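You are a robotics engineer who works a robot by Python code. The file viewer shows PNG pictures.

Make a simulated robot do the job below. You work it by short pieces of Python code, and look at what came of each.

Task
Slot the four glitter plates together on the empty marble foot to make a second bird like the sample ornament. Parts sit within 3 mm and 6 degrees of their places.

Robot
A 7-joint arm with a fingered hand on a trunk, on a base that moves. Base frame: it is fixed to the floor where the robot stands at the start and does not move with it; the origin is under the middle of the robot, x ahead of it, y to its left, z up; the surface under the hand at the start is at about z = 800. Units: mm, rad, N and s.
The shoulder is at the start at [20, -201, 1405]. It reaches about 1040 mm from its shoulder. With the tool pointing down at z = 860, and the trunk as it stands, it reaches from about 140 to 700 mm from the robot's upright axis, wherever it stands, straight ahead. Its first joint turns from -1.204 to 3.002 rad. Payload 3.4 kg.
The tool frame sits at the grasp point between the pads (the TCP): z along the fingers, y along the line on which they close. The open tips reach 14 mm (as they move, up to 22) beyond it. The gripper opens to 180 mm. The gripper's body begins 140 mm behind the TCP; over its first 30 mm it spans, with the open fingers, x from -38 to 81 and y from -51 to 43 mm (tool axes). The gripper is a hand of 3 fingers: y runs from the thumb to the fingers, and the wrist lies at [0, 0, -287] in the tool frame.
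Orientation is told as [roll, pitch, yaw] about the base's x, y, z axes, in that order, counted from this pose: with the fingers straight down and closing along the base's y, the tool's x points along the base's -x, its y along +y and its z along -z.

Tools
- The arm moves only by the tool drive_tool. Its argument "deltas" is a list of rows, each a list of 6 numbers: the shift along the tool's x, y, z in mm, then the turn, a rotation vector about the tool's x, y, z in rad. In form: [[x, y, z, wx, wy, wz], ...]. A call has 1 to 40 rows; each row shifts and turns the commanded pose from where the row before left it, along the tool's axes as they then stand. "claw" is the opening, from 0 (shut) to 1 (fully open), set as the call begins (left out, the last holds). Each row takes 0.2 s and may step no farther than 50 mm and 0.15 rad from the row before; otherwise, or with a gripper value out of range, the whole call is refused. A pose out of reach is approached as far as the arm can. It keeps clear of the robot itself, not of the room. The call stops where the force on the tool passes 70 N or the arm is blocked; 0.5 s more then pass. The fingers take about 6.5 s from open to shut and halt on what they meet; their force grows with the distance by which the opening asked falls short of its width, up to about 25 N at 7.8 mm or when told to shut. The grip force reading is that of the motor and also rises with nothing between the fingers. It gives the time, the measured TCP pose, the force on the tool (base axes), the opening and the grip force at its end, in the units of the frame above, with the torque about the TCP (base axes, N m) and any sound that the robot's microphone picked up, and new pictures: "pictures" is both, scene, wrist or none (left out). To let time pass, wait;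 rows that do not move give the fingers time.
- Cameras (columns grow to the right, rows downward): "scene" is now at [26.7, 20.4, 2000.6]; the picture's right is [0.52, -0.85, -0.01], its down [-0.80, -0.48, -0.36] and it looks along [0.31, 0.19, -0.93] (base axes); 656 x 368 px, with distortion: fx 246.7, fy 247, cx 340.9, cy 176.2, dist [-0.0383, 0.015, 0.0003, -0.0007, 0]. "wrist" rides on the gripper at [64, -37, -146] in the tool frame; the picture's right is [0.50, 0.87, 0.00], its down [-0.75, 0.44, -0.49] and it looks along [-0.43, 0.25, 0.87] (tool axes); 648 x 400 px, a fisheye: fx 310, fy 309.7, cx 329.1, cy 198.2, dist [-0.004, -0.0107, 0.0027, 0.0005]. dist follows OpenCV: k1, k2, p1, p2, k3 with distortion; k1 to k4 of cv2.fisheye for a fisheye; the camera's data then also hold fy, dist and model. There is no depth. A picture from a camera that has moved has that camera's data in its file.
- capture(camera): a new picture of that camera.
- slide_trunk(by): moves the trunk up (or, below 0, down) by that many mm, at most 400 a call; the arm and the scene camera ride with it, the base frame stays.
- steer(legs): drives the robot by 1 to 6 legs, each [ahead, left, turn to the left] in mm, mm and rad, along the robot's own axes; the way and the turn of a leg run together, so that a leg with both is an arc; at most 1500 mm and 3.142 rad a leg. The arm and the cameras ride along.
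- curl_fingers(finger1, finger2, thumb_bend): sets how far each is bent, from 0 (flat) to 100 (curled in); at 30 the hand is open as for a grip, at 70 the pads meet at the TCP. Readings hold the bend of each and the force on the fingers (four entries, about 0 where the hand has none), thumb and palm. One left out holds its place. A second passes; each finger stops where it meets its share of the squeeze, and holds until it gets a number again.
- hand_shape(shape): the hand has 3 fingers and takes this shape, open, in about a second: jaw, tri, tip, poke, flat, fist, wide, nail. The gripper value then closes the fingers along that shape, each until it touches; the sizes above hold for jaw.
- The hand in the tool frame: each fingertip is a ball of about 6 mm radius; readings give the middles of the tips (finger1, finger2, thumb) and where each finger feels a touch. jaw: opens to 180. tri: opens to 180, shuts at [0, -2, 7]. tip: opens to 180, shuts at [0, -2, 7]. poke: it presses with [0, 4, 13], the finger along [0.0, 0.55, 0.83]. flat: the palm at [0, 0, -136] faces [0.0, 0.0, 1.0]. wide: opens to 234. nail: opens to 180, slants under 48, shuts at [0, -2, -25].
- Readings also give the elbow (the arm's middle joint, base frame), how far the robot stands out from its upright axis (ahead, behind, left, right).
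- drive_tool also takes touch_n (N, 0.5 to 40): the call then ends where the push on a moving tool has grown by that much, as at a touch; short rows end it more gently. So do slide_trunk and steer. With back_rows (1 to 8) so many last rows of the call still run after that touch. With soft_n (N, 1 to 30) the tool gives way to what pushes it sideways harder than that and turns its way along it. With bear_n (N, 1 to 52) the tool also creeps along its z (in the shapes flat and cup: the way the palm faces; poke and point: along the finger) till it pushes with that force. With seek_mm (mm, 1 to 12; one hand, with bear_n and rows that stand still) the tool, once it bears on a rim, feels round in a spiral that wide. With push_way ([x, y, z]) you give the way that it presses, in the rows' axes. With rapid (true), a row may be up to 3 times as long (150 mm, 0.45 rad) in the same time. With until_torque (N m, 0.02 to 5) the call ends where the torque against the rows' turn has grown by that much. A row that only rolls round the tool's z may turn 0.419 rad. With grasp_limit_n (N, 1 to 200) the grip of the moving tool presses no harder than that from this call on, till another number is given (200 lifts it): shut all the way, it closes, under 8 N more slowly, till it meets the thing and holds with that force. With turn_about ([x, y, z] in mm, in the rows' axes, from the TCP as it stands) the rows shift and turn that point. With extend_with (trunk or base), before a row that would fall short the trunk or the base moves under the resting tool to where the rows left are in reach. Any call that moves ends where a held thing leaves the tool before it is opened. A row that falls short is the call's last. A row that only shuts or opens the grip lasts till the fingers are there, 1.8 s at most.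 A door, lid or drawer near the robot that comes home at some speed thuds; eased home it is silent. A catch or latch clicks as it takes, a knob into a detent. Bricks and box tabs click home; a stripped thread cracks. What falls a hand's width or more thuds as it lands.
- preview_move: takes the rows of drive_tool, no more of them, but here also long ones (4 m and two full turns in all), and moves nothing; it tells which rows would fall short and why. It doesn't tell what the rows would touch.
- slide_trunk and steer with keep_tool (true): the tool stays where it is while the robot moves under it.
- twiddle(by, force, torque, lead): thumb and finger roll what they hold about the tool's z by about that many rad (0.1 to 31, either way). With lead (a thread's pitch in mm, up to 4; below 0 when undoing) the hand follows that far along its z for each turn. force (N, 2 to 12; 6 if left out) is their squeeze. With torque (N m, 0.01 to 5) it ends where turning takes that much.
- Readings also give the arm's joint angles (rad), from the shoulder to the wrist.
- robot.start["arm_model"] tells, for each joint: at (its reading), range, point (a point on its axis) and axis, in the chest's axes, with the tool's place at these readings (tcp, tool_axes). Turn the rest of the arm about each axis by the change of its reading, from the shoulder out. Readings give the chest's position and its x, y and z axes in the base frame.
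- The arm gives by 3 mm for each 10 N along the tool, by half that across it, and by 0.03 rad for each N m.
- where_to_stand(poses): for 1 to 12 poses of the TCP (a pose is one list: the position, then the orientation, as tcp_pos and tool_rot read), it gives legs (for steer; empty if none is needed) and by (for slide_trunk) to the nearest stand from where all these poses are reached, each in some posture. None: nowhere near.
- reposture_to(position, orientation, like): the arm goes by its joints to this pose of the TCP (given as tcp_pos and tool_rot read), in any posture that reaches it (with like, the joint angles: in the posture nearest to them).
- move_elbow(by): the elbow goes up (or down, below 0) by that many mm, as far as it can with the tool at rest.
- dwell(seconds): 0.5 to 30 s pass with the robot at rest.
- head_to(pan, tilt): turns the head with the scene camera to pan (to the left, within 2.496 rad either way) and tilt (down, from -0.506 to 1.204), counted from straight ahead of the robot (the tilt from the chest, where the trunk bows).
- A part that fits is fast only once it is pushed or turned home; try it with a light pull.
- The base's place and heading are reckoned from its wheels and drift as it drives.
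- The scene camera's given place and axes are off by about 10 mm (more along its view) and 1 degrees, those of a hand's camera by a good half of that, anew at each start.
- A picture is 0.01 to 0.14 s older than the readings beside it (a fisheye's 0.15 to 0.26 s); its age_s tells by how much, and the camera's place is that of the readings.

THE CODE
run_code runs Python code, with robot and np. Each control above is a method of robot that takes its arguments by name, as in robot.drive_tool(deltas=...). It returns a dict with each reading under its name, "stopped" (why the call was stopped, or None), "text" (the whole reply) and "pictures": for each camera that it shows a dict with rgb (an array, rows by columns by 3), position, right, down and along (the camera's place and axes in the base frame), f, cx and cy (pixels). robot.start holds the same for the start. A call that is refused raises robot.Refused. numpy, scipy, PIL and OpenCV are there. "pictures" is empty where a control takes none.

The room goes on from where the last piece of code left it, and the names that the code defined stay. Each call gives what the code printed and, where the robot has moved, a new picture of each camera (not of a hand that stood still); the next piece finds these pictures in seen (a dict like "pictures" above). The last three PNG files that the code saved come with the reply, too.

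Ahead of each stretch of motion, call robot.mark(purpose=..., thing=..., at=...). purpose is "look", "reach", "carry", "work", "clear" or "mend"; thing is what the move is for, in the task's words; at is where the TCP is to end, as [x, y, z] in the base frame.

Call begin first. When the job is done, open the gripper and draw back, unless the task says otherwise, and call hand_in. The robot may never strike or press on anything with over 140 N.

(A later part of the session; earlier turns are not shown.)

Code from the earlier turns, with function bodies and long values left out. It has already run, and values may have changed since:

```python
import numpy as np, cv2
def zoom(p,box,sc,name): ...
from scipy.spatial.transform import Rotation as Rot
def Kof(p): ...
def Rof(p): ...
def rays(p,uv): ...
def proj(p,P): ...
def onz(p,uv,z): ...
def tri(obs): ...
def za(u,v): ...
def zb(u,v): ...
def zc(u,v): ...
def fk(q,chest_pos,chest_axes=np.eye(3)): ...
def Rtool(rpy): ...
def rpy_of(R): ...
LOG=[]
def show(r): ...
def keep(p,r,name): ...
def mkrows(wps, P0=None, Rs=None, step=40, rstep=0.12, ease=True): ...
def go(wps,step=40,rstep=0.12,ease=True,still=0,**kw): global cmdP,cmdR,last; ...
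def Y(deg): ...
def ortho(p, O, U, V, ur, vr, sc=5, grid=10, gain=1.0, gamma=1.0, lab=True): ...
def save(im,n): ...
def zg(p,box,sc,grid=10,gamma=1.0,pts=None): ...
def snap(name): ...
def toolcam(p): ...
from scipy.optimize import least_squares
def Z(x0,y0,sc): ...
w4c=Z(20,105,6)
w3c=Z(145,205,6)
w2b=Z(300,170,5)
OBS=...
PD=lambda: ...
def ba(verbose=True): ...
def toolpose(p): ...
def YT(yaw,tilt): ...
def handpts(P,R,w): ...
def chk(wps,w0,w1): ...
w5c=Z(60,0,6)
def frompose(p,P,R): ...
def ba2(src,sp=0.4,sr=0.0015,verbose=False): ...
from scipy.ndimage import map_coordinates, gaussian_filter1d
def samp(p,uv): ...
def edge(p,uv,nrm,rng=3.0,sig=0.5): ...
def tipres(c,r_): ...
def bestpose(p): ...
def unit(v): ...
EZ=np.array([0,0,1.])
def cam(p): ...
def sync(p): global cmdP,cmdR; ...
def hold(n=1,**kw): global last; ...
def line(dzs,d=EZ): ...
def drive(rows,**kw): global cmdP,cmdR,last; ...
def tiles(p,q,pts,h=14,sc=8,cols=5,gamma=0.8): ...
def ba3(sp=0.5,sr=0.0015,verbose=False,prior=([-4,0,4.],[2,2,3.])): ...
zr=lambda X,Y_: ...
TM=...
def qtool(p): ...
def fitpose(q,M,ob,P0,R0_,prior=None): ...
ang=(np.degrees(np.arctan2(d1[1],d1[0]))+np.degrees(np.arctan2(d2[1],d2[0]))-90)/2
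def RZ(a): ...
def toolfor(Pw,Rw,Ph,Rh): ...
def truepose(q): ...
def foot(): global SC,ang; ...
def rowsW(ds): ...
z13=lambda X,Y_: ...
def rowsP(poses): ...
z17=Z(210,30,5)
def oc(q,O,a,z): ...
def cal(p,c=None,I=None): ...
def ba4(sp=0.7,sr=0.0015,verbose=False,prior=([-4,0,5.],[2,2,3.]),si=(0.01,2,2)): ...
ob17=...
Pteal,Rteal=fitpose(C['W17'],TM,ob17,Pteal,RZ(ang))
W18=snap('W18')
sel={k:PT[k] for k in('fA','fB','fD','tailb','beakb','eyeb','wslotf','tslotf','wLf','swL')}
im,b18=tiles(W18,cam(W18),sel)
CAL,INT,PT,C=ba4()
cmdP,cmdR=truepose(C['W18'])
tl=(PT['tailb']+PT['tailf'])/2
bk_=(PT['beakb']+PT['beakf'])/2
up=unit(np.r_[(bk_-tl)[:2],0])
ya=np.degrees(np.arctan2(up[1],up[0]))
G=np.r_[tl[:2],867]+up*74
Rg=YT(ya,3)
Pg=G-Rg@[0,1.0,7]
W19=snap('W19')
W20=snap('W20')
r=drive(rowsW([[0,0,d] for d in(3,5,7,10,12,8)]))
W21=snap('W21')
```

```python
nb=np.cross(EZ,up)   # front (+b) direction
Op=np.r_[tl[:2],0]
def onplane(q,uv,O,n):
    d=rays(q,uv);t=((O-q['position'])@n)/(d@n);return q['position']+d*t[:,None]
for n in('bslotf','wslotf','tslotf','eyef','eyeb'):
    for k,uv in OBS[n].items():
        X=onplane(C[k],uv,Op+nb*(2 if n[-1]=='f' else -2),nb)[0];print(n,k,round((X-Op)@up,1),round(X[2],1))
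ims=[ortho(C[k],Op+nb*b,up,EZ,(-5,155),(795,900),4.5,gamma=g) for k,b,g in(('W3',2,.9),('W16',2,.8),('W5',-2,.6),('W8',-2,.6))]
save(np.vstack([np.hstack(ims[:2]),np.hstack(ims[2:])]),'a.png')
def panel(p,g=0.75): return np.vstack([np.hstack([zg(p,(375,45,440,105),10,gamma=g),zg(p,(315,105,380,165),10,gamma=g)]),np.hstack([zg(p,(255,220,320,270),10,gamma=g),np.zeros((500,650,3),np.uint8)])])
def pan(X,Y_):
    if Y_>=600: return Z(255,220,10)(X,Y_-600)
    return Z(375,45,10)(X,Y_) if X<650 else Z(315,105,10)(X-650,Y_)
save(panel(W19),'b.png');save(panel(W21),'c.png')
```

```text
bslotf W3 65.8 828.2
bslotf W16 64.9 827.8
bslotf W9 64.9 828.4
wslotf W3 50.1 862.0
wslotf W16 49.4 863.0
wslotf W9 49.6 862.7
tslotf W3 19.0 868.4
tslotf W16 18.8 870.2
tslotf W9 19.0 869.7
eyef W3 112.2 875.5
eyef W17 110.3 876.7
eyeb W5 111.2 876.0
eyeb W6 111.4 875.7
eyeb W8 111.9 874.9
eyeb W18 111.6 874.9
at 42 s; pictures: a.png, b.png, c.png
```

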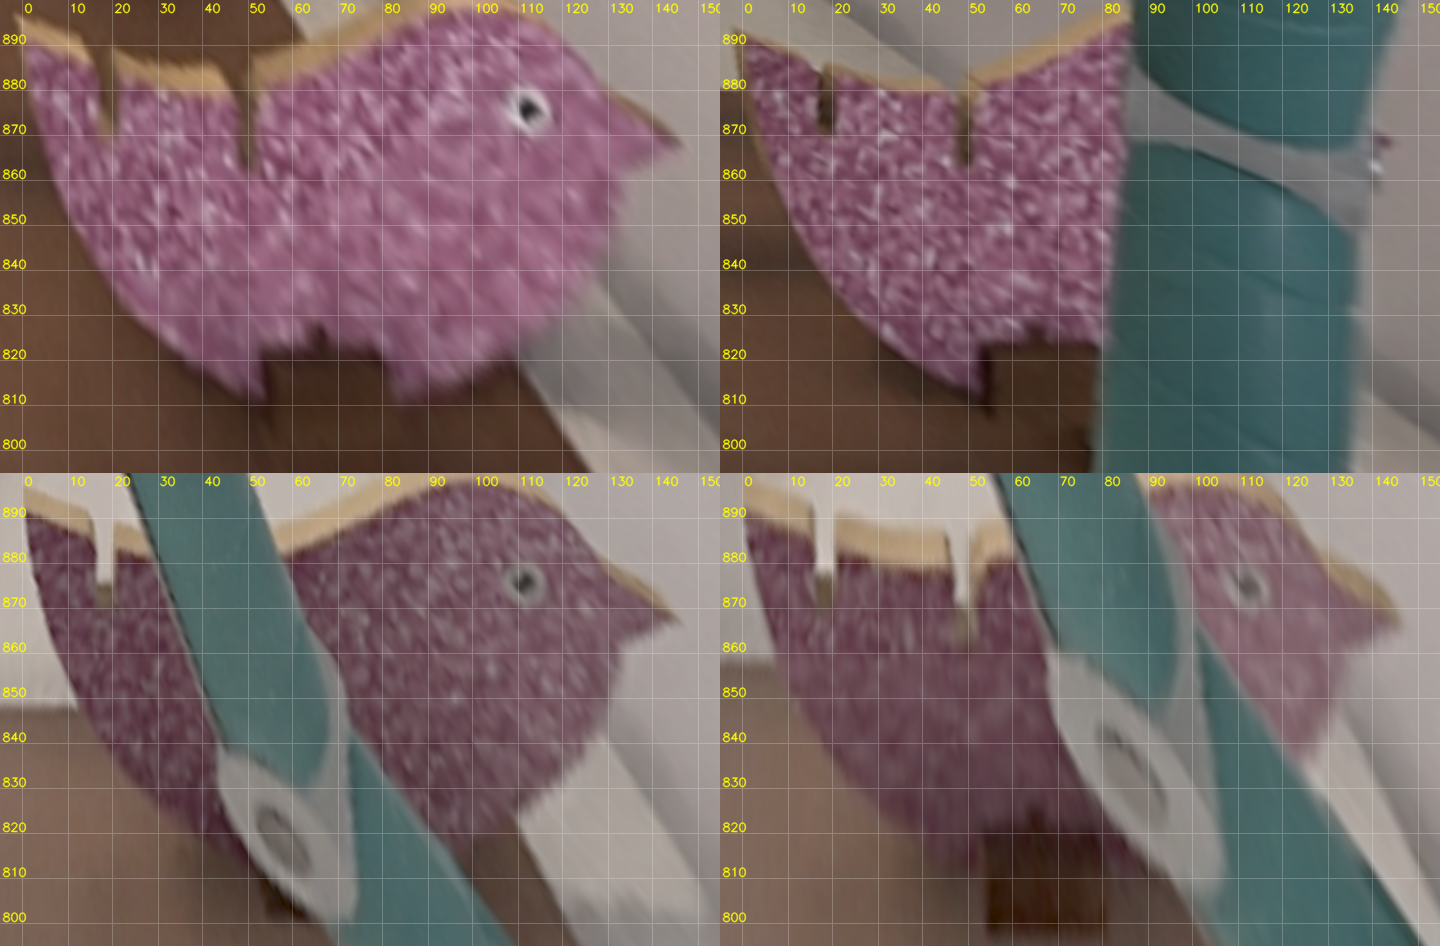

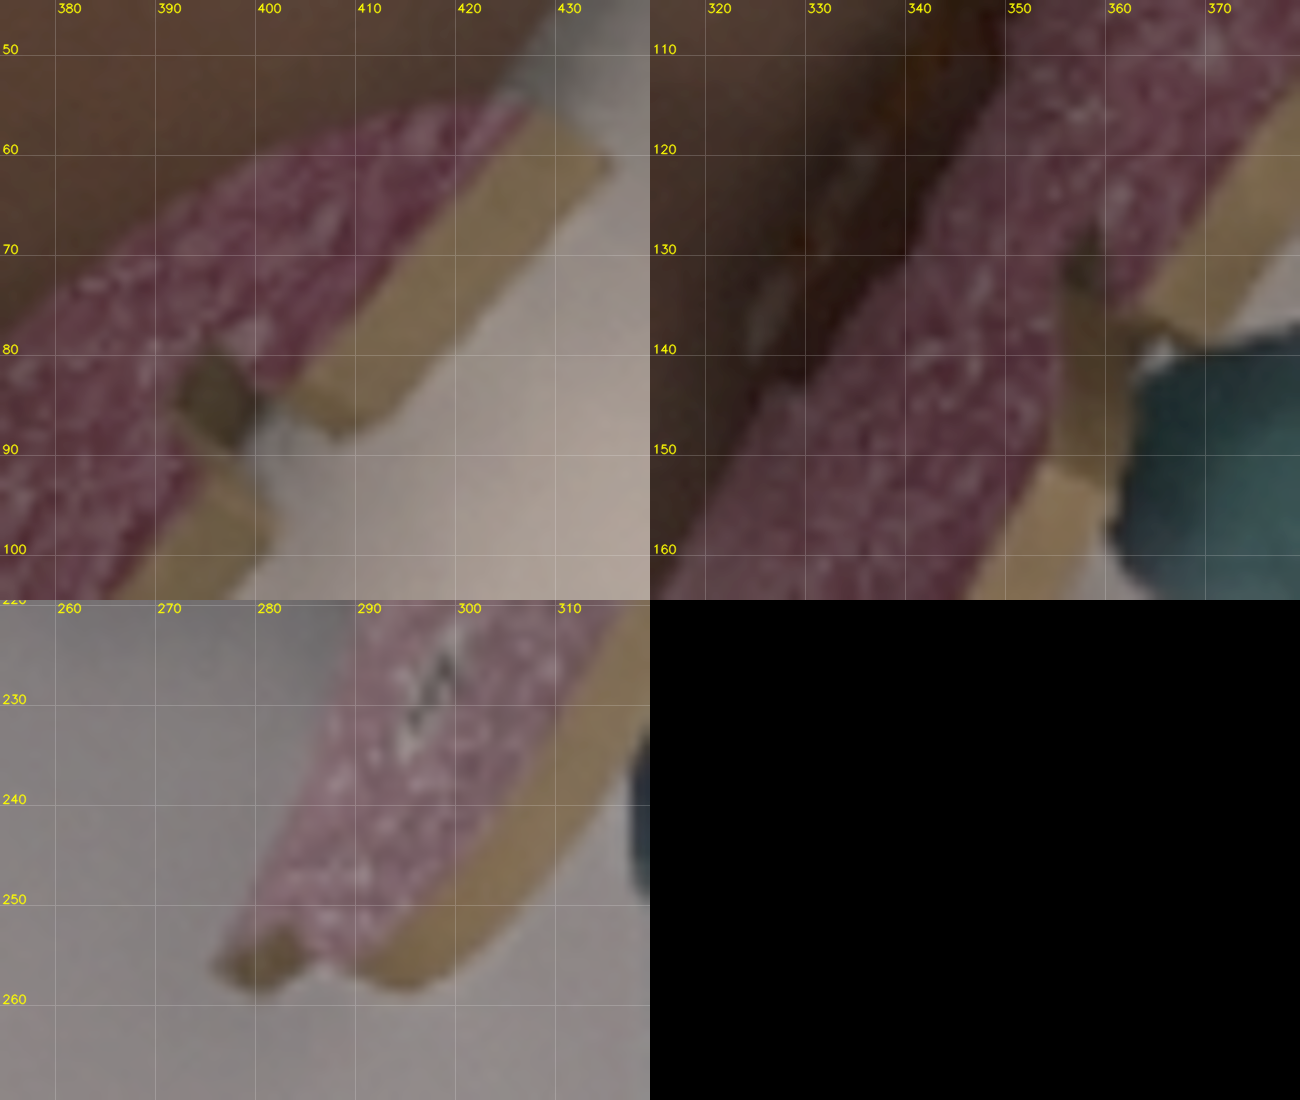

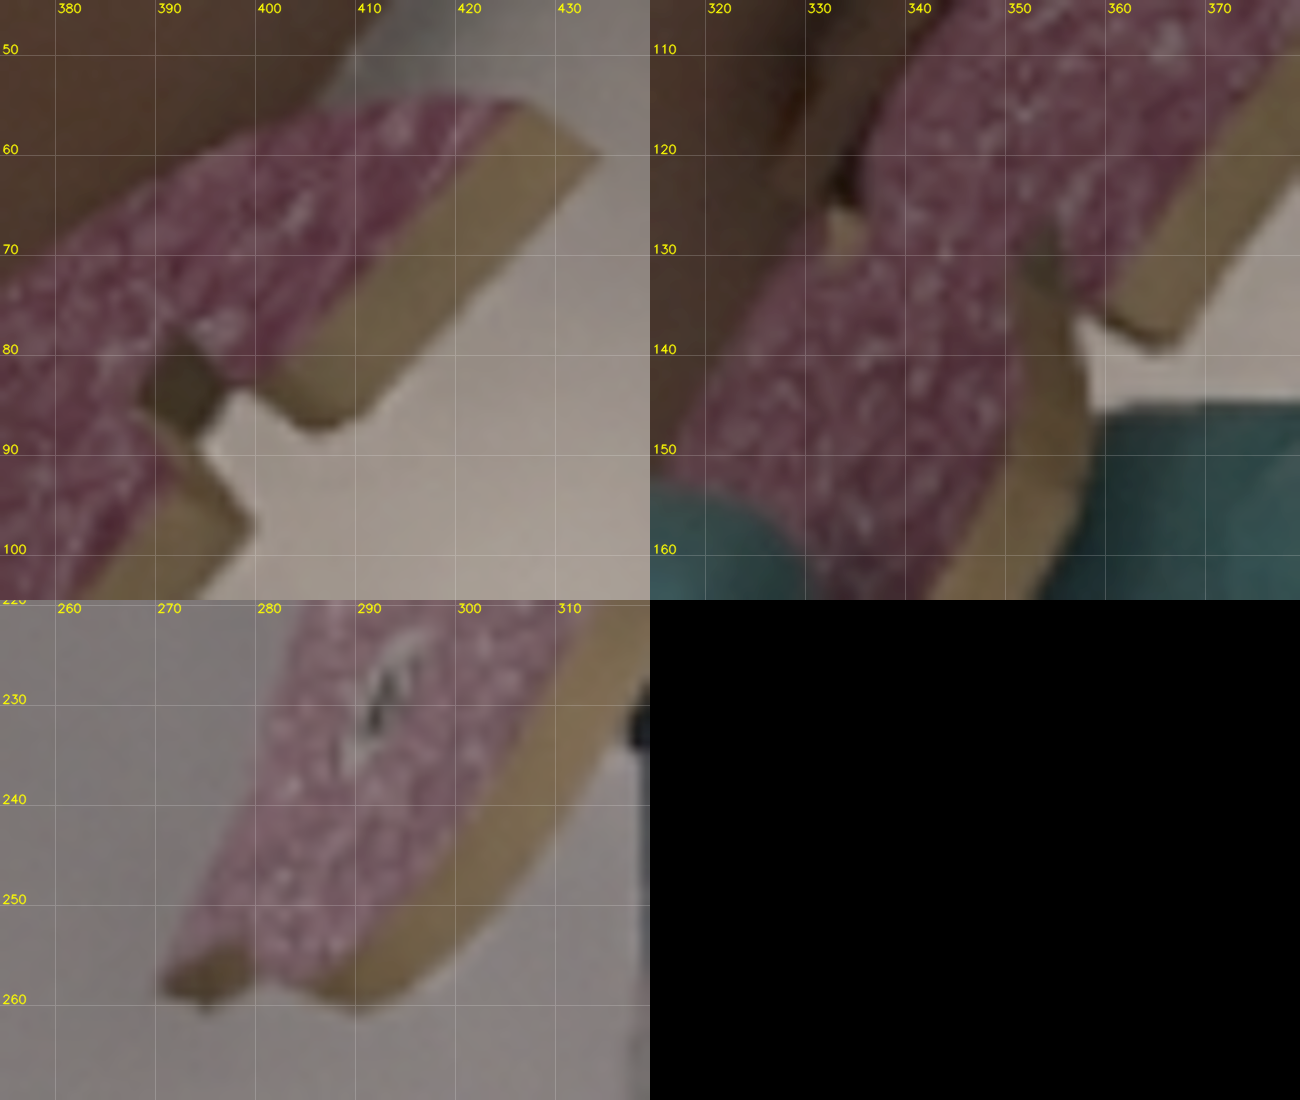

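```python
from scipy.ndimage import gaussian_filter
from matplotlib.path import Path as MPath
```

```text
Traceback (most recent call last):
  File "code46", line 3, in <module>
    from matplotlib.path import Path as MPath
ModuleNotFoundError: No module named 'matplotlib'
at 42 s; pictures: none, as the robot has not moved
```

```python
from scipy.ndimage import gaussian_filter
A0,H0=65.4,828
PM={'tailb':(-65.4,-2,63.7),'tailf':(-65.4,2,63.7),'beakb':(81.3,-2,38.9),'beakf':(81.3,2,38.9),'eyeb':(46.1,-2,47.5),'eyef':(46.1,2,47.5)}
Pp0=Op+up*A0+EZ*H0;Rp0=RZ(ya)
ob19={'tailb':pan(543,107),'tailf':pan(617,161),'beakb':pan(206,968),'beakf':pan(258,996),'eyeb':pan(431,693)}
for k,v in ob19.items(): OBS[k]['W19']=v
z18=Z(250,20,5)
OBS['tsA']={'W19':pan(209,342),'W18':b18(267,275)}   # tail slot bottom, tail side, back
OBS['tsB']={'W19':pan(168,408),'W18':b18(240,315)}
OBS['tmHb']={'W19':pan(207,477),'W18':b18(262,342)}
OBS['tmHf']={'W19':pan(284,527),'W18':b18(306,369)}
CAL,INT,PT,C=ba4()
tl=(PT['tailb']+PT['tailf'])/2;bk_=(PT['beakb']+PT['beakf'])/2;up=unit(np.r_[(bk_-tl)[:2],0]);ya=np.degrees(np.arctan2(up[1],up[0]))
Pp0=tl+up*65.4-EZ*63.7;Rp0=RZ(ya)
for k in('tailb','tailf','beakb','beakf','eyeb','tsA','tsB','tmHb','tmHf'): print(k,(PT[k]-Pp0)@Rp0)
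for k,b in(('tsA',-2),('tsB',-2),('tmHb',-2),('tmHf',2)):
    PM[k]=tuple((PT[k]-Pp0)@Rp0)
def hp(p,s1=0.6,s2=3):
    g=np.log(p['rgb'].astype(float).sum(2)+20); return gaussian_filter(g,s1)-gaussian_filter(g,s2)
def inpoly(poly,step=1.0):
    poly=np.array(poly,np.float32);lo,hi=poly.min(0),poly.max(0)
    return np.array([(a,h) for a in np.arange(lo[0],hi[0],step*0.6) for h in np.arange(lo[1],hi[1],step*2) if cv2.pointPolygonTest(poly,(float(a),float(h)),False)>0])
g=inpoly([(4,882),(12,878),(12,862),(60,850),(58,876),(95,891),(120,878),(124,850),(100,826),(45,830),(26,837),(13,857)])
PG=np.c_[g[:,0]-A0,-2*np.ones(len(g)),g[:,1]-H0]
def mc(I,uv): return map_coordinates(I,[uv[:,1],uv[:,0]],order=1,mode='nearest')
PTex=mc(hp(W19),proj(C['W19'],PG@Rp0.T+Pp0))
def thumbfree(uv): return ~((uv[:,0]<336)&(uv[:,1]>147)&(uv[:,1]<196))
def fittex(p,q,G,T,M,ob,P0,R0_,free=thumbfree):
    X=np.array([M[k] for k in ob],float).reshape(-1,3);UV=np.array(list(ob.values())).reshape(-1,2)
    I=hp(p);ok=free(proj(q,G@R0_.T+P0));G=G[ok];T=T[ok]
    def pose(x): return P0+x[:3],Rot.from_rotvec(x[3:]/100).as_matrix()@R0_
    def res(x):
        P,R=pose(x);v=mc(I,proj(q,G@R.T+P))
        return np.r_[((proj(q,X@R.T+P)-UV)/0.3).ravel(),(v/v.std()-T/T.std())*0.7]
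    o=least_squares(res,np.zeros(6),loss='soft_l1',jac=lambda x:np.array([(res(x+e*0.03)-res(x-e*0.03))/0.06 for e in np.eye(6)]).T)
    P,R=pose(o.x);sd=np.sqrt(np.diag(np.linalg.inv(o.jac.T@o.jac)))
    print('ncc',round(np.corrcoef(mc(I,proj(q,G@R.T+P)),T)[0,1],2),'sd',sd,'pts',np.round(o.fun[:2*len(X)]*0.3,1))
    return P,R
P19,R19=truepose(C['W19'])
ob21={'tailb':pan(528,100),'tailf':pan(603,155),'beakb':pan(157,990),'beakf':pan(206,1015),'eyeb':pan(381,704),'tsA':pan(181,334),'tsB':pan(136,403),'tmHb':pan(184,474),'tmHf':pan(260,524)}
Ph,Rh=fitpose(qtool(W21),PM,ob21,R19.T@(Pp0-P19),R19.T@Rp0);print(Ph,Rh)
Ph21,Rh21=fittex(W21,qtool(W21),PG,PTex,PM,ob21,Ph,Rh);print(Ph21,Rh21)
im=ortho(qtool(W21),Ph21-2*Rh21[:,1],Rh21[:,0],Rh21[:,2],(-70,90),(-35,75),7,gamma=0.7);save(im,'a.png')
```

```text
cost 168.7 cal [-5.74  1.48  6.86] [-0.12  0.3   0.23] int [ 0.08  0.3  -0.99] sd [0.7  0.72 2.53] [0.15 0.88 0.76]
tailb [-65.33  -1.92  63.68]
tailf [-65.47   1.92  63.72]
beakb [81.31 -1.81 38.75]
beakf [81.36  1.81 38.83]
eyeb [45.87 -2.15 47.83]
tsA [-48.41  -0.84  37.39]
tsB [-44.85  -1.36  40.06]
tmHb [-44.49  -1.4   52.8 ]
tmHf [-44.9    1.26  57.41]
cost 5.6 sd [0.28 0.31 0.49] [0.37 0.3  0.12] {'tailb': (-0.3, -0.3), 'tailf': (0.3, 0.2), 'beakb': (-0.5, -0.1), 'beakf': (0.3, -0.2), 'eyeb': (0.2, 0.4), 'tsA': (-0.3, 0.3), 'tsB': (0.1, 0.1), 'tmHb': (-0.1, -0.2), 'tmHf': (0.2, 0.0)}
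[11.08 -0.42 44.55] [[-1.   -0.01 -0.05]
 [-0.01  1.    0.01]
 [ 0.05  0.02 -1.  ]]
ncc 0.72 sd [0.07 0.05 0.12 0.12 0.17 0.07] pts [-0.3 -0.2  0.2  0.3 -0.9 -0.  -0.2 -0.2 -0.1  0.4 -0.9  0.2 -0.4 -0.1 -0.3 -0.3  0.1 -0.1]
[10.82 -1.13 44.78] [[-1.   -0.01 -0.05]
 [-0.01  1.    0.03]
 [ 0.05  0.03 -1.  ]]
at 42 s; pictures: a.png
```

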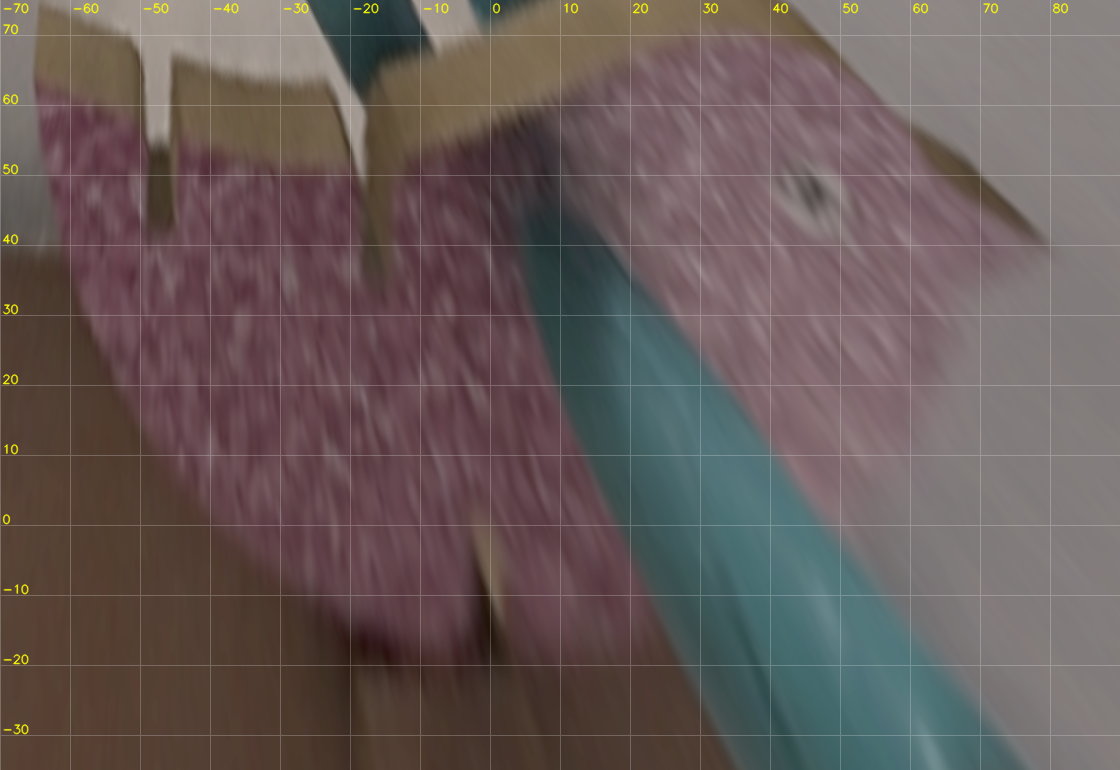

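```python
foot()
Pteal,Rteal=fitpose(C['W17'],TM,ob17,Pteal,RZ(ang));print(Pteal)
sync(W21)
Rb=RZ(ang+90.2)
Pt,Rt=toolfor(np.r_[Pteal[:2],914],Rb,Ph21,Rh21);print(Pt,np.degrees(rpy_of(Rt)))
wps=[(cmdP+[-12,-15,45],RZ(12)@cmdR),(Pt+[12,14,14],Rt),(Pt,Rt)]
print(robot.preview_move(deltas=mkrows(wps))['text'])
robot.mark(purpose='carry',thing='pink glitter plate',at=[float(x) for x in Pt])
r=go(wps,step=20,rstep=0.11)
W22=snap('W22'); print(sync(W22))
Ph22,Rh22=fittex(W22,qtool(W22),PG,PTex,PM,{},Ph21,Rh21);print(Ph22,Rh22)
TW={k:Pteal+Rteal@v for k,v in TM.items()}
save(zg(W22,(220,30,450,200),6,gamma=0.75,pts=proj(cam(W22),list(TW.values())+[PT[k] for k in('fA','fB','fC','fD')])),'a.png')
```

```text
foot [415.66 132.55 823.65] 57.9104355074482 [343.44 130.23 824.98]
cost 1.8 sd [0.06 0.16 0.33] [0.16 0.16 0.12] {'leafRb': (0.2, 0.2), 'leafRf': (-0.2, 0.1), 'leafLb': (0.0, 0.1), 'leafLf': (0.0, 0.1), 'shRb': (0.0, -0.1), 'shRf': (-0.0, -0.0), 'pRib': (-0.0, -0.3), 'pRif': (0.1, -0.2), 'pLob': (-0.1, 0.1), 'pLof': (0.0, 0.2), 'pRof': (-0.1, -0.1)}
[415.46 132.62 881.36]
[408.03 137.27 959.24] [  1.61  -2.61 148.84]
every row is in reach
fingertips at the last pose, as now bent (base frame): [[413.0, 126.0, 951.0], [394.0, 138.0, 952.0], [411.0, 143.0, 952.0]]
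{'stopped': None, 't': 44.6, 'tcp_pos': [406.9, 136.8, 959.8], 'tool_rot': [0.031, -0.055, 2.594], 'force': [0.7, 0.3, -1.0], 'torque': [0.01, -0.02, 0.03], 'grip_width': 2.1, 'finger_force': 4.2, 'finger forces': [2.3, 2.2, 0.0, 0.0, 4.5, 0.1], 'fingertips': [[10.9, 6.4, 7.5], [-11.8, 5.9, 9.1], [0.6, -7.1, 7.2]], 'joint angles': [1.428, 0.086, -1.925, 2.154, 1.293, -1.321, -2.047], 'chest position': [125.8, -3.5, 1403.9]}
{'touch': [[11.4, 2.2, 7.8], [-11.5, 1.3, 7.2], [-0.3, -1.9, 7.4]], "joints allow a turn about the tool's z of": [5.236, -1.047]}
(array([406.71, 137.92, 958.94]), array([  1.74,  -3.1 , 148.59]))
ncc 0.68 sd [0.08 0.05 0.12 0.14 0.22 0.08] pts []
[10.82 -1.3  44.82] [[-1.   -0.01 -0.05]
 [-0.01  1.    0.03]
 [ 0.05  0.03 -1.  ]]
at 45 s; pictures: scene, wrist, a.png
```

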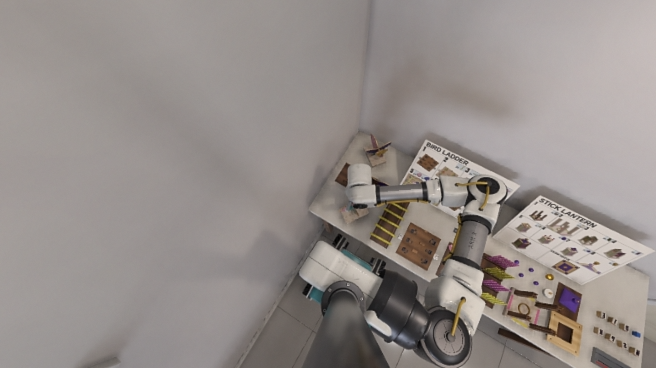

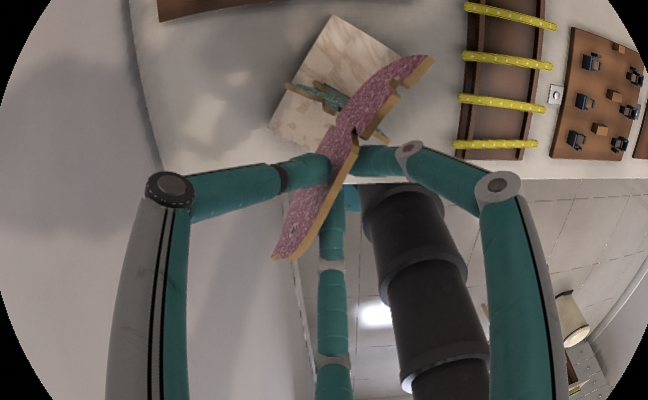

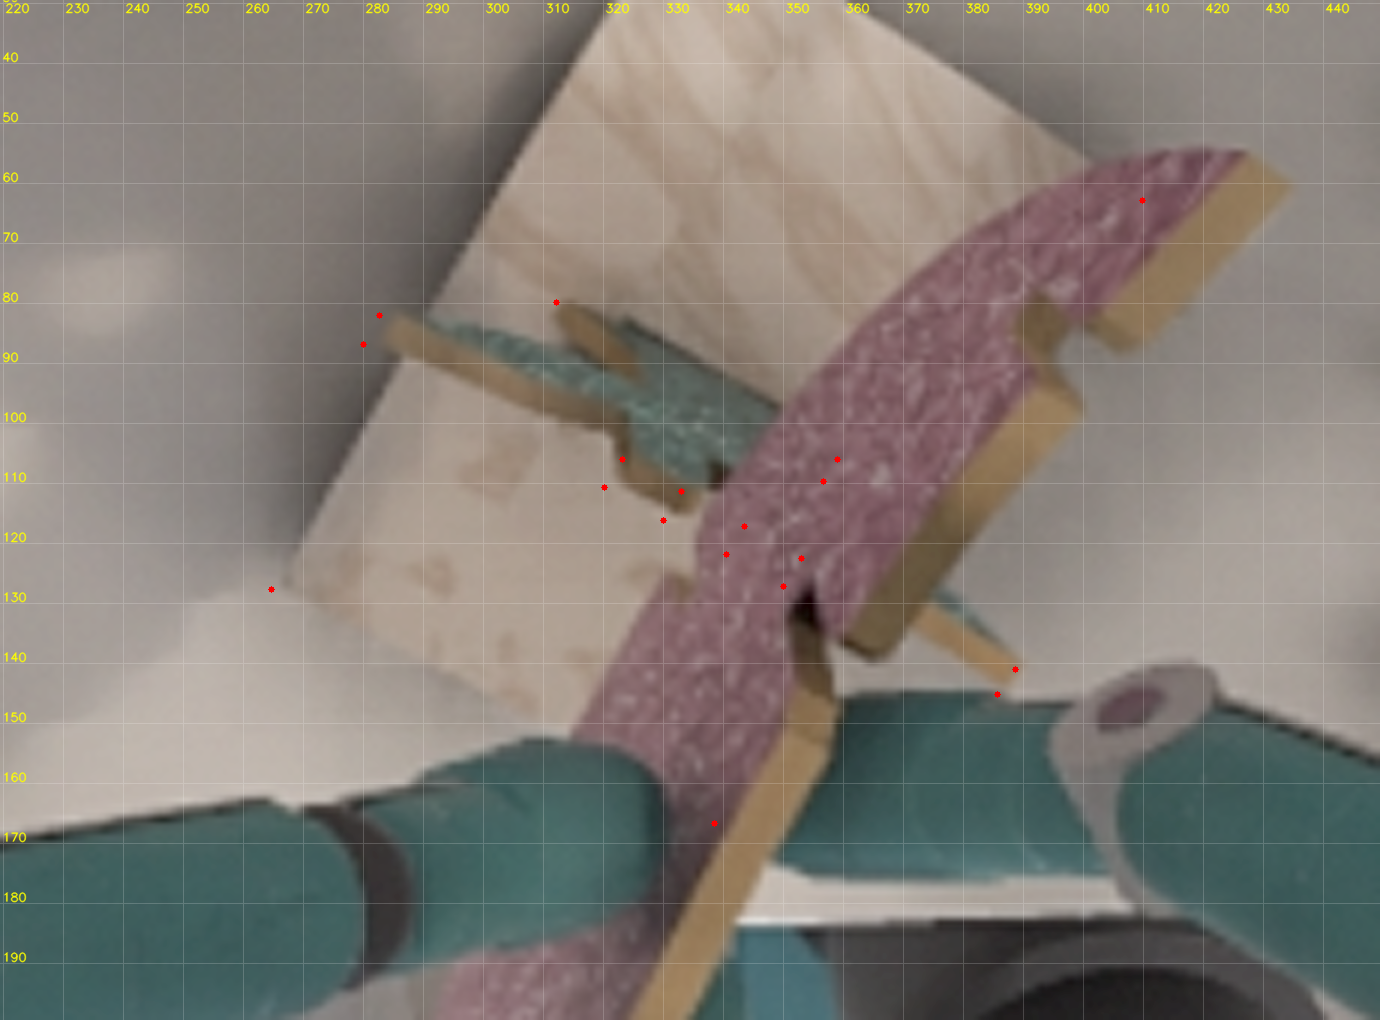

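```python
z22=Z(220,30,6)
def locate(p,pts,sp=1.5,sr=0.002):
    P0,R0_=bestpose(p);X=np.array([a for a,b in pts]);UV=np.array([b for a,b in pts])
    def pose(x): return P0+x[:3],Rot.from_rotvec(x[3:]).as_matrix()@R0_
    def res(x): return np.r_[((proj(cal(frompose(p,*pose(x))),X)-UV)/0.35).ravel(),x[:3]/sp,x[3:]/sr]
    o=least_squares(res,np.zeros(6),loss='soft_l1',f_scale=2,x_scale='jac')
    print('shift',o.x[:3],np.degrees(o.x[3:]),'res',np.round(o.fun[:-6]*0.35,1));return pose(o.x)
pts=[(TW['leafLb'],z22(396,312)),(TW['leafLf'],z22(381,340)),(TW['leafRb'],z22(1025,661)),(TW['leafRf'],z22(1009,686)),(TW['shLb'],z22(570,298)),(TW['pLof'],z22(619,481)),(TW['pLif'],z22(680,516)),(PT['fB'],z22(283,582))]
cmdP,cmdR=locate(W22,pts)
Pw,Rw=cmdP+cmdR@Ph22,cmdR@Rh22
mouth=Pteal+Rteal@[0,0,6.5]
print('rel rot',np.degrees(Rot.from_matrix(Rb.T@Rw).as_rotvec()),'mouth off (along body, across, up)',Rb.T@(Pw+Rw@[-0.3,0,-19]-mouth))
q=cal(frompose(W22,cmdP,cmdR))
save(zg(W22,(300,85,380,150),14,gamma=0.75,pts=np.r_[proj(q,list(TW.values())),proj(q,[Pw+Rw@[a,-2,h] for a,h in((-2.5,0),(1.9,0),(-2.5,-15),(1.9,-15),(-4.3,-19),(3.7,-19))])]),'a.png')
```

```text
shift [-0.02  1.72  2.01] [-0.    0.05 -0.01] res [ 0.1 -0.3 -0.1 -0.1  0.2  0.2 -0.1  0.2 -0.2  0.   0.1  0.1 -0.3 -0.4  0.2  0.2]
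rel rot [-0.05 -0.51 -0.28] mouth off (along body, across, up) [ 2.7  -1.28  8.72]
at 45 s; pictures: a.png
```

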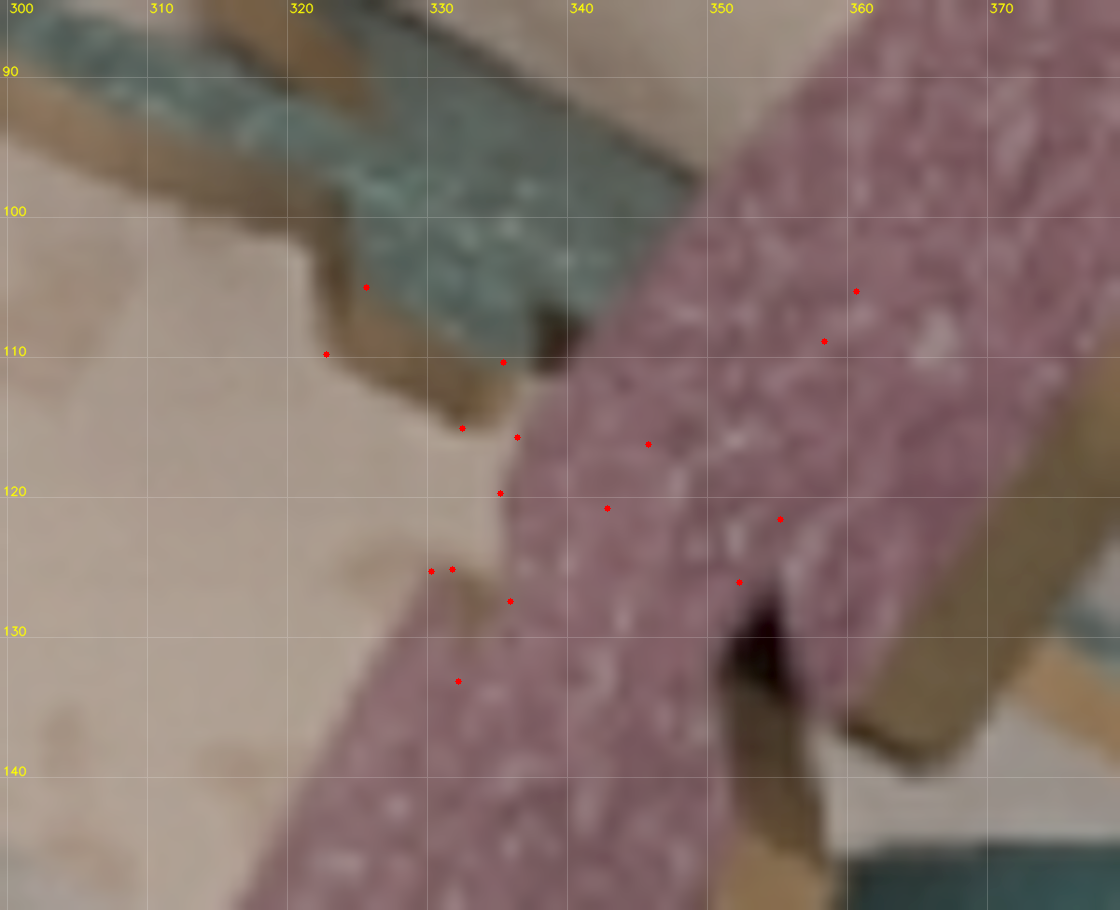

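```python
Pt,Rt=toolfor(mouth+[0,0,1.0]-Rb@[-0.3,0,-19],Rb,Ph22,Rh22)
r=go([(Pt,Rt)],step=4,rstep=0.04,ease=False)
W23=snap('W23'); print(bestpose(W23)[0],Pt)
Ph23,Rh23=fittex(W23,qtool(W23),PG,PTex,PM,{},Ph22,Rh22);print(Ph23)
save(zg(W23,(255,60,410,170),9,gamma=0.75),'a.png')
```

```text
{'stopped': None, 't': 45.7, 'tcp_pos': [408.6, 136.2, 952.7], 'tool_rot': [0.029, -0.046, 2.604], 'force': [0.2, 0.7, 0.7], 'torque': [0.0, 0.03, -0.02], 'grip_width': 2.1, 'finger_force': 4.7, 'finger forces': [2.2, 2.3, 0.0, 0.0, 4.6, 0.1], 'fingertips': [[10.9, 6.4, 7.5], [-11.8, 5.9, 9.1], [0.6, -7.1, 7.2]], 'joint angles': [1.419, 0.084, -1.943, 2.147, 1.271, -1.316, -2.053], 'chest position': [125.8, -3.6, 1403.9]}
{'touch': [[11.3, 1.9, 8.2], [-12.7, 1.1, 7.7], [0.7, -2.0, 6.8]], "joints allow a turn about the tool's z of": [5.411, -1.047]}
[408.   136.63 952.22] [407.84 137.43 953.15]
ncc 0.68 sd [0.08 0.05 0.12 0.14 0.22 0.08] pts []
[10.81 -1.31 44.82]
at 46 s; pictures: scene, wrist, a.png
```

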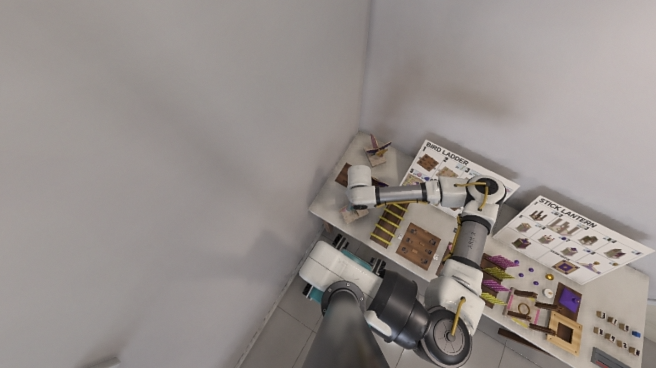

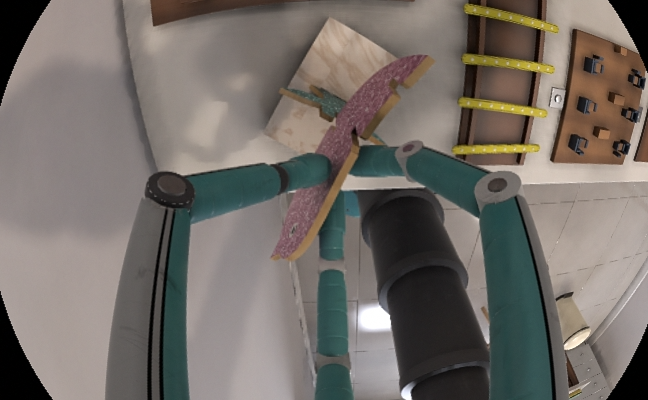

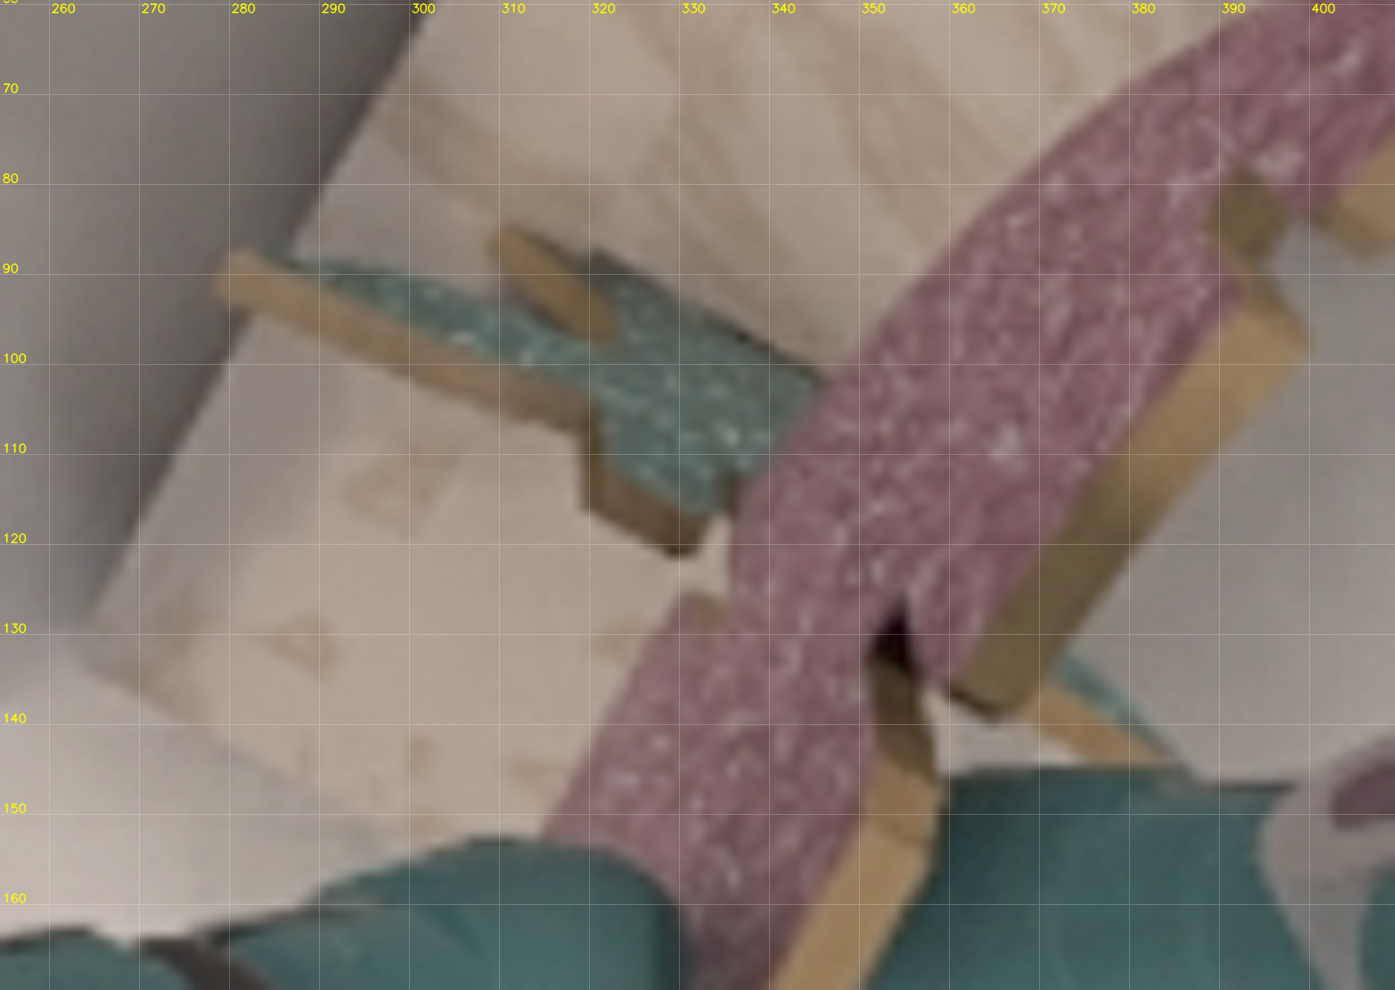

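```python
z23=Z(255,60,9)
pts=[(TW['leafLb'],z23(234,246)),(TW['leafLf'],z23(209,293)),(TW['shLb'],z23(502,219)),(TW['pLof'],z23(581,508)),(TW['pLif'],z23(673,558)),(PT['fB'],z23(68,664))]
cmdP,cmdR=locate(W23,pts)
Pw,Rw=cmdP+cmdR@Ph23,cmdR@Rh23
off=Rb.T@(Pw+Rw@[-0.3,0,-19]-mouth)
print('rel rot',np.degrees(Rot.from_matrix(Rb.T@Rw).as_rotvec()),'mouth off',off)
assert np.abs(off[:2]).max()<1.5
corr=-Rb@np.r_[off[:2],0]
robot.mark(purpose='work',thing='pink glitter plate',at=[float(x) for x in cmdP+corr-[0,0,37.5+off[2]]])
r=drive(rowsW([corr+[0,0,-1]]+[[0,0,-3]]*12+[[0,0,-2]]*3),touch_n=3)
W24=snap('W24'); print(bestpose(W24)[0])
Ph24,Rh24=fittex(W24,qtool(W24),PG,PTex,PM,{},Ph23,Rh23);print(Ph24)
save(zg(W24,(235,45,445,270),5,gamma=0.75),'a.png')
```

```text
shift [-0.03  0.61 -0.27] [-0.1  -0.04 -0.12] res [ 0.  -0.2  0.1 -0.4  0.5  0.2 -0.2  0.5 -0.3  0.4  0.  -0.7]
rel rot [-0.19  0.06  0.14] mouth off [-0.3  -0.13 -0.19]
{'stopped': "stopped in row 15: the force on the tool changed by as much as was asked; the commanded pose now lies on the row's line, as far along as the tool got", 't': 49.2, 'tcp_pos': [407.9, 136.2, 915.3], 'tool_rot': [0.029, -0.046, 2.604], 'force': [0.1, 0.0, -0.4], 'torque': [0.04, -0.01, 0.02], 'grip_width': 1.9, 'finger_force': 4.8, 'finger forces': [2.4, 2.3, 0.0, 0.0, 4.6, 0.1], 'fingertips': [[10.9, 6.4, 7.5], [-11.0, 6.2, 8.3], [0.6, -7.1, 7.2]], 'joint angles': [1.365, 0.073, -2.0, 2.094, 1.203, -1.281, -2.065], 'chest position': [125.7, -3.6, 1403.9]}
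{'touch': [[10.6, 0.7, 7.4], [-11.0, 0.5, 7.9], [0.5, -3.1, 7.3]], "joints allow a turn about the tool's z of": [5.411, -1.047], 'stopped in row 15': "the force on the tool changed by as much as was asked; the commanded pose now lies on the row's line, as far along as the tool got"}
[407.68 136.6  915.43]
ncc 0.37 sd [0.11 0.07 0.19 0.2  0.32 0.12] pts []
[10.81 -1.74 42.  ]
at 49 s; pictures: scene, wrist, a.png
```

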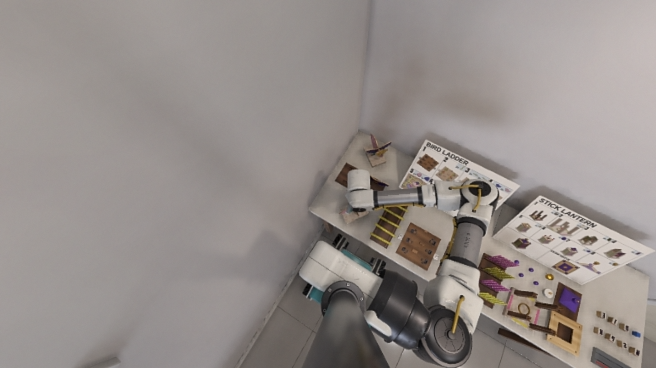

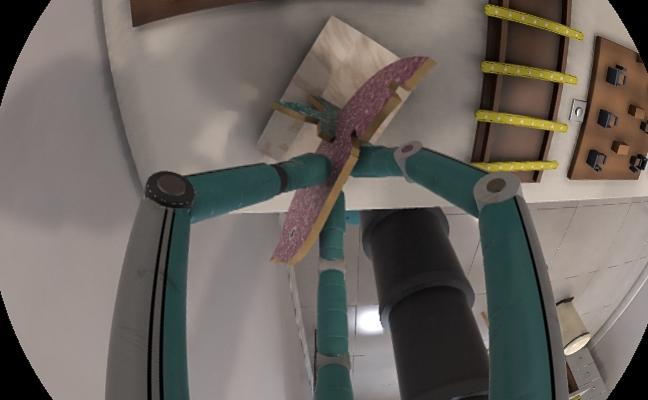

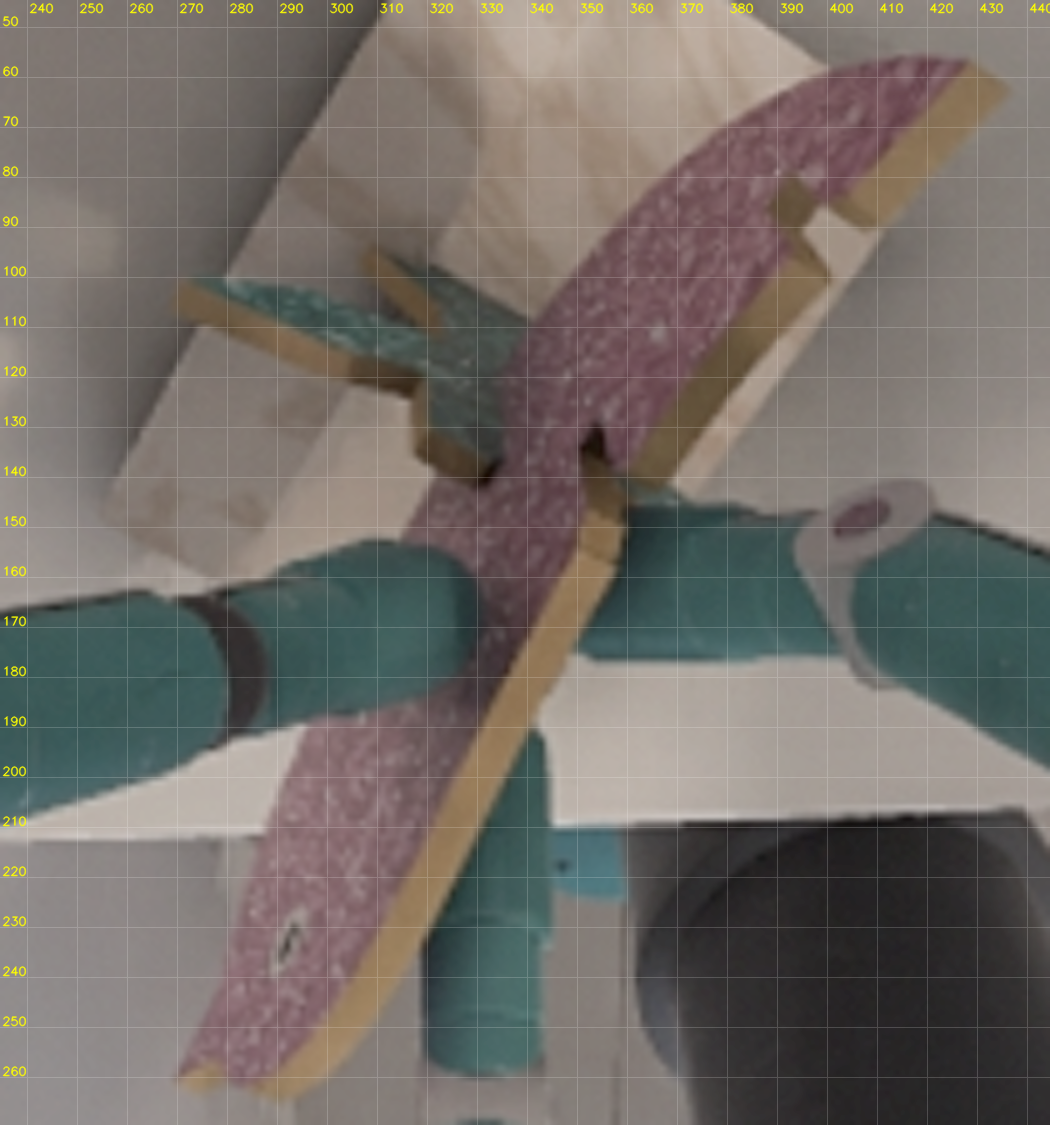

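```python
se,e=tri([(C['W3'],w3c(686,1139)),(C['W5'],w5c(207,26))]);print('sample eye',se,e)
sl,e=tri([(C['W3'],w3c(757,873)),(C['W4'],w4c(806,670)),(C['W2'],w2b(415,858))]);print('sample leaf',sl,e)
z24=Z(235,45,5)
pts=[(TW['leafLb'],z24(184,281)),(TW['leafLf'],z24(168,311)),(TW['shLb'],z24(371,244)),(TW['pLof'],z24(416,454)),(TW['pLif'],z24(478,487)),(PT['fB'],z24(93,517))]
cmdP,cmdR=locate(W24,pts)
ob24={'tailb':z24(972,60),'tailf':z24(1011,88),'beakb':z24(175,1078),'beakf':z24(202,1092),'eyeb':z24(289,943),'tsA':z24(792,175),'tsB':z24(770,211),'tmHf':z24(832,278)}
Ph24,Rh24=fitpose(qtool(W24),PM,ob24,Ph23,Rh23)
Ph24,Rh24=fittex(W24,qtool(W24),PG,PTex,PM,ob24,Ph24,Rh24);print(Ph24)
Pw,Rw=cmdP+cmdR@Ph24,cmdR@Rh24
print('origin',Pw,'eye',Pw+Rw@PM['eyeb'],'rel rot',np.degrees(Rot.from_matrix(Rb.T@Rw).as_rotvec()))
sd_=unit([np.cos(np.radians(53.3)),np.sin(np.radians(53.3)),0])
ims=[];bk=[]
for k in('W3','W5','W8','W17','W2'):
    try:
        i1,k1=tiles(PD()[k],C[k],{k+' eye':se,'beak':se+sd_*35.2-EZ*8.8,'tail':se-sd_*111.4+EZ*16,'leaf':sl},cols=4);ims.append(i1);bk.append(k1)
    except Exception as ex: print(k,ex)
save(np.vstack(ims),'a.png')
```

```text
sample eye [761.41 230.81 919.71] [array([0.2, 0.1]), array([ 0.1, -0.4])]
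sample leaf [699.94 218.46 883.34] [array([-0.1,  0.5]), array([ 0.7, -0.1]), array([-0.3, -0.1])]
shift [-0.01  0.65 -0.59] [-0.08  0.06 -0.06] res [ 0.2 -0.9  0.2 -0.9 -0.2  0.1 -0.2  0.6 -0.6  0.5  0.5  0.3]
cost 3.9 sd [0.28 0.28 0.49] [0.36 0.31 0.11] {'tailb': (-0.4, -0.1), 'tailf': (0.1, 0.4), 'beakb': (-0.1, 0.2), 'beakf': (0.2, -0.2), 'eyeb': (-0.2, 0.1), 'tsA': (-0.0, 0.1), 'tsB': (0.1, -0.2), 'tmHf': (0.3, -0.2)}
ncc 0.38 sd [0.1  0.07 0.17 0.16 0.24 0.1 ] pts [-0.4  0.3  0.   0.7 -0.4  0.6 -0.1  0.1 -0.2  0.3 -0.9  0.  -0.6 -0.2  0.3 -0.2]
[10.9  -1.75 42.01]
origin [415.58 133.08 872.33] eye [376.44 158.63 919.24] rel rot [-0.66  0.75  0.54]
at 49 s; pictures: a.png
```

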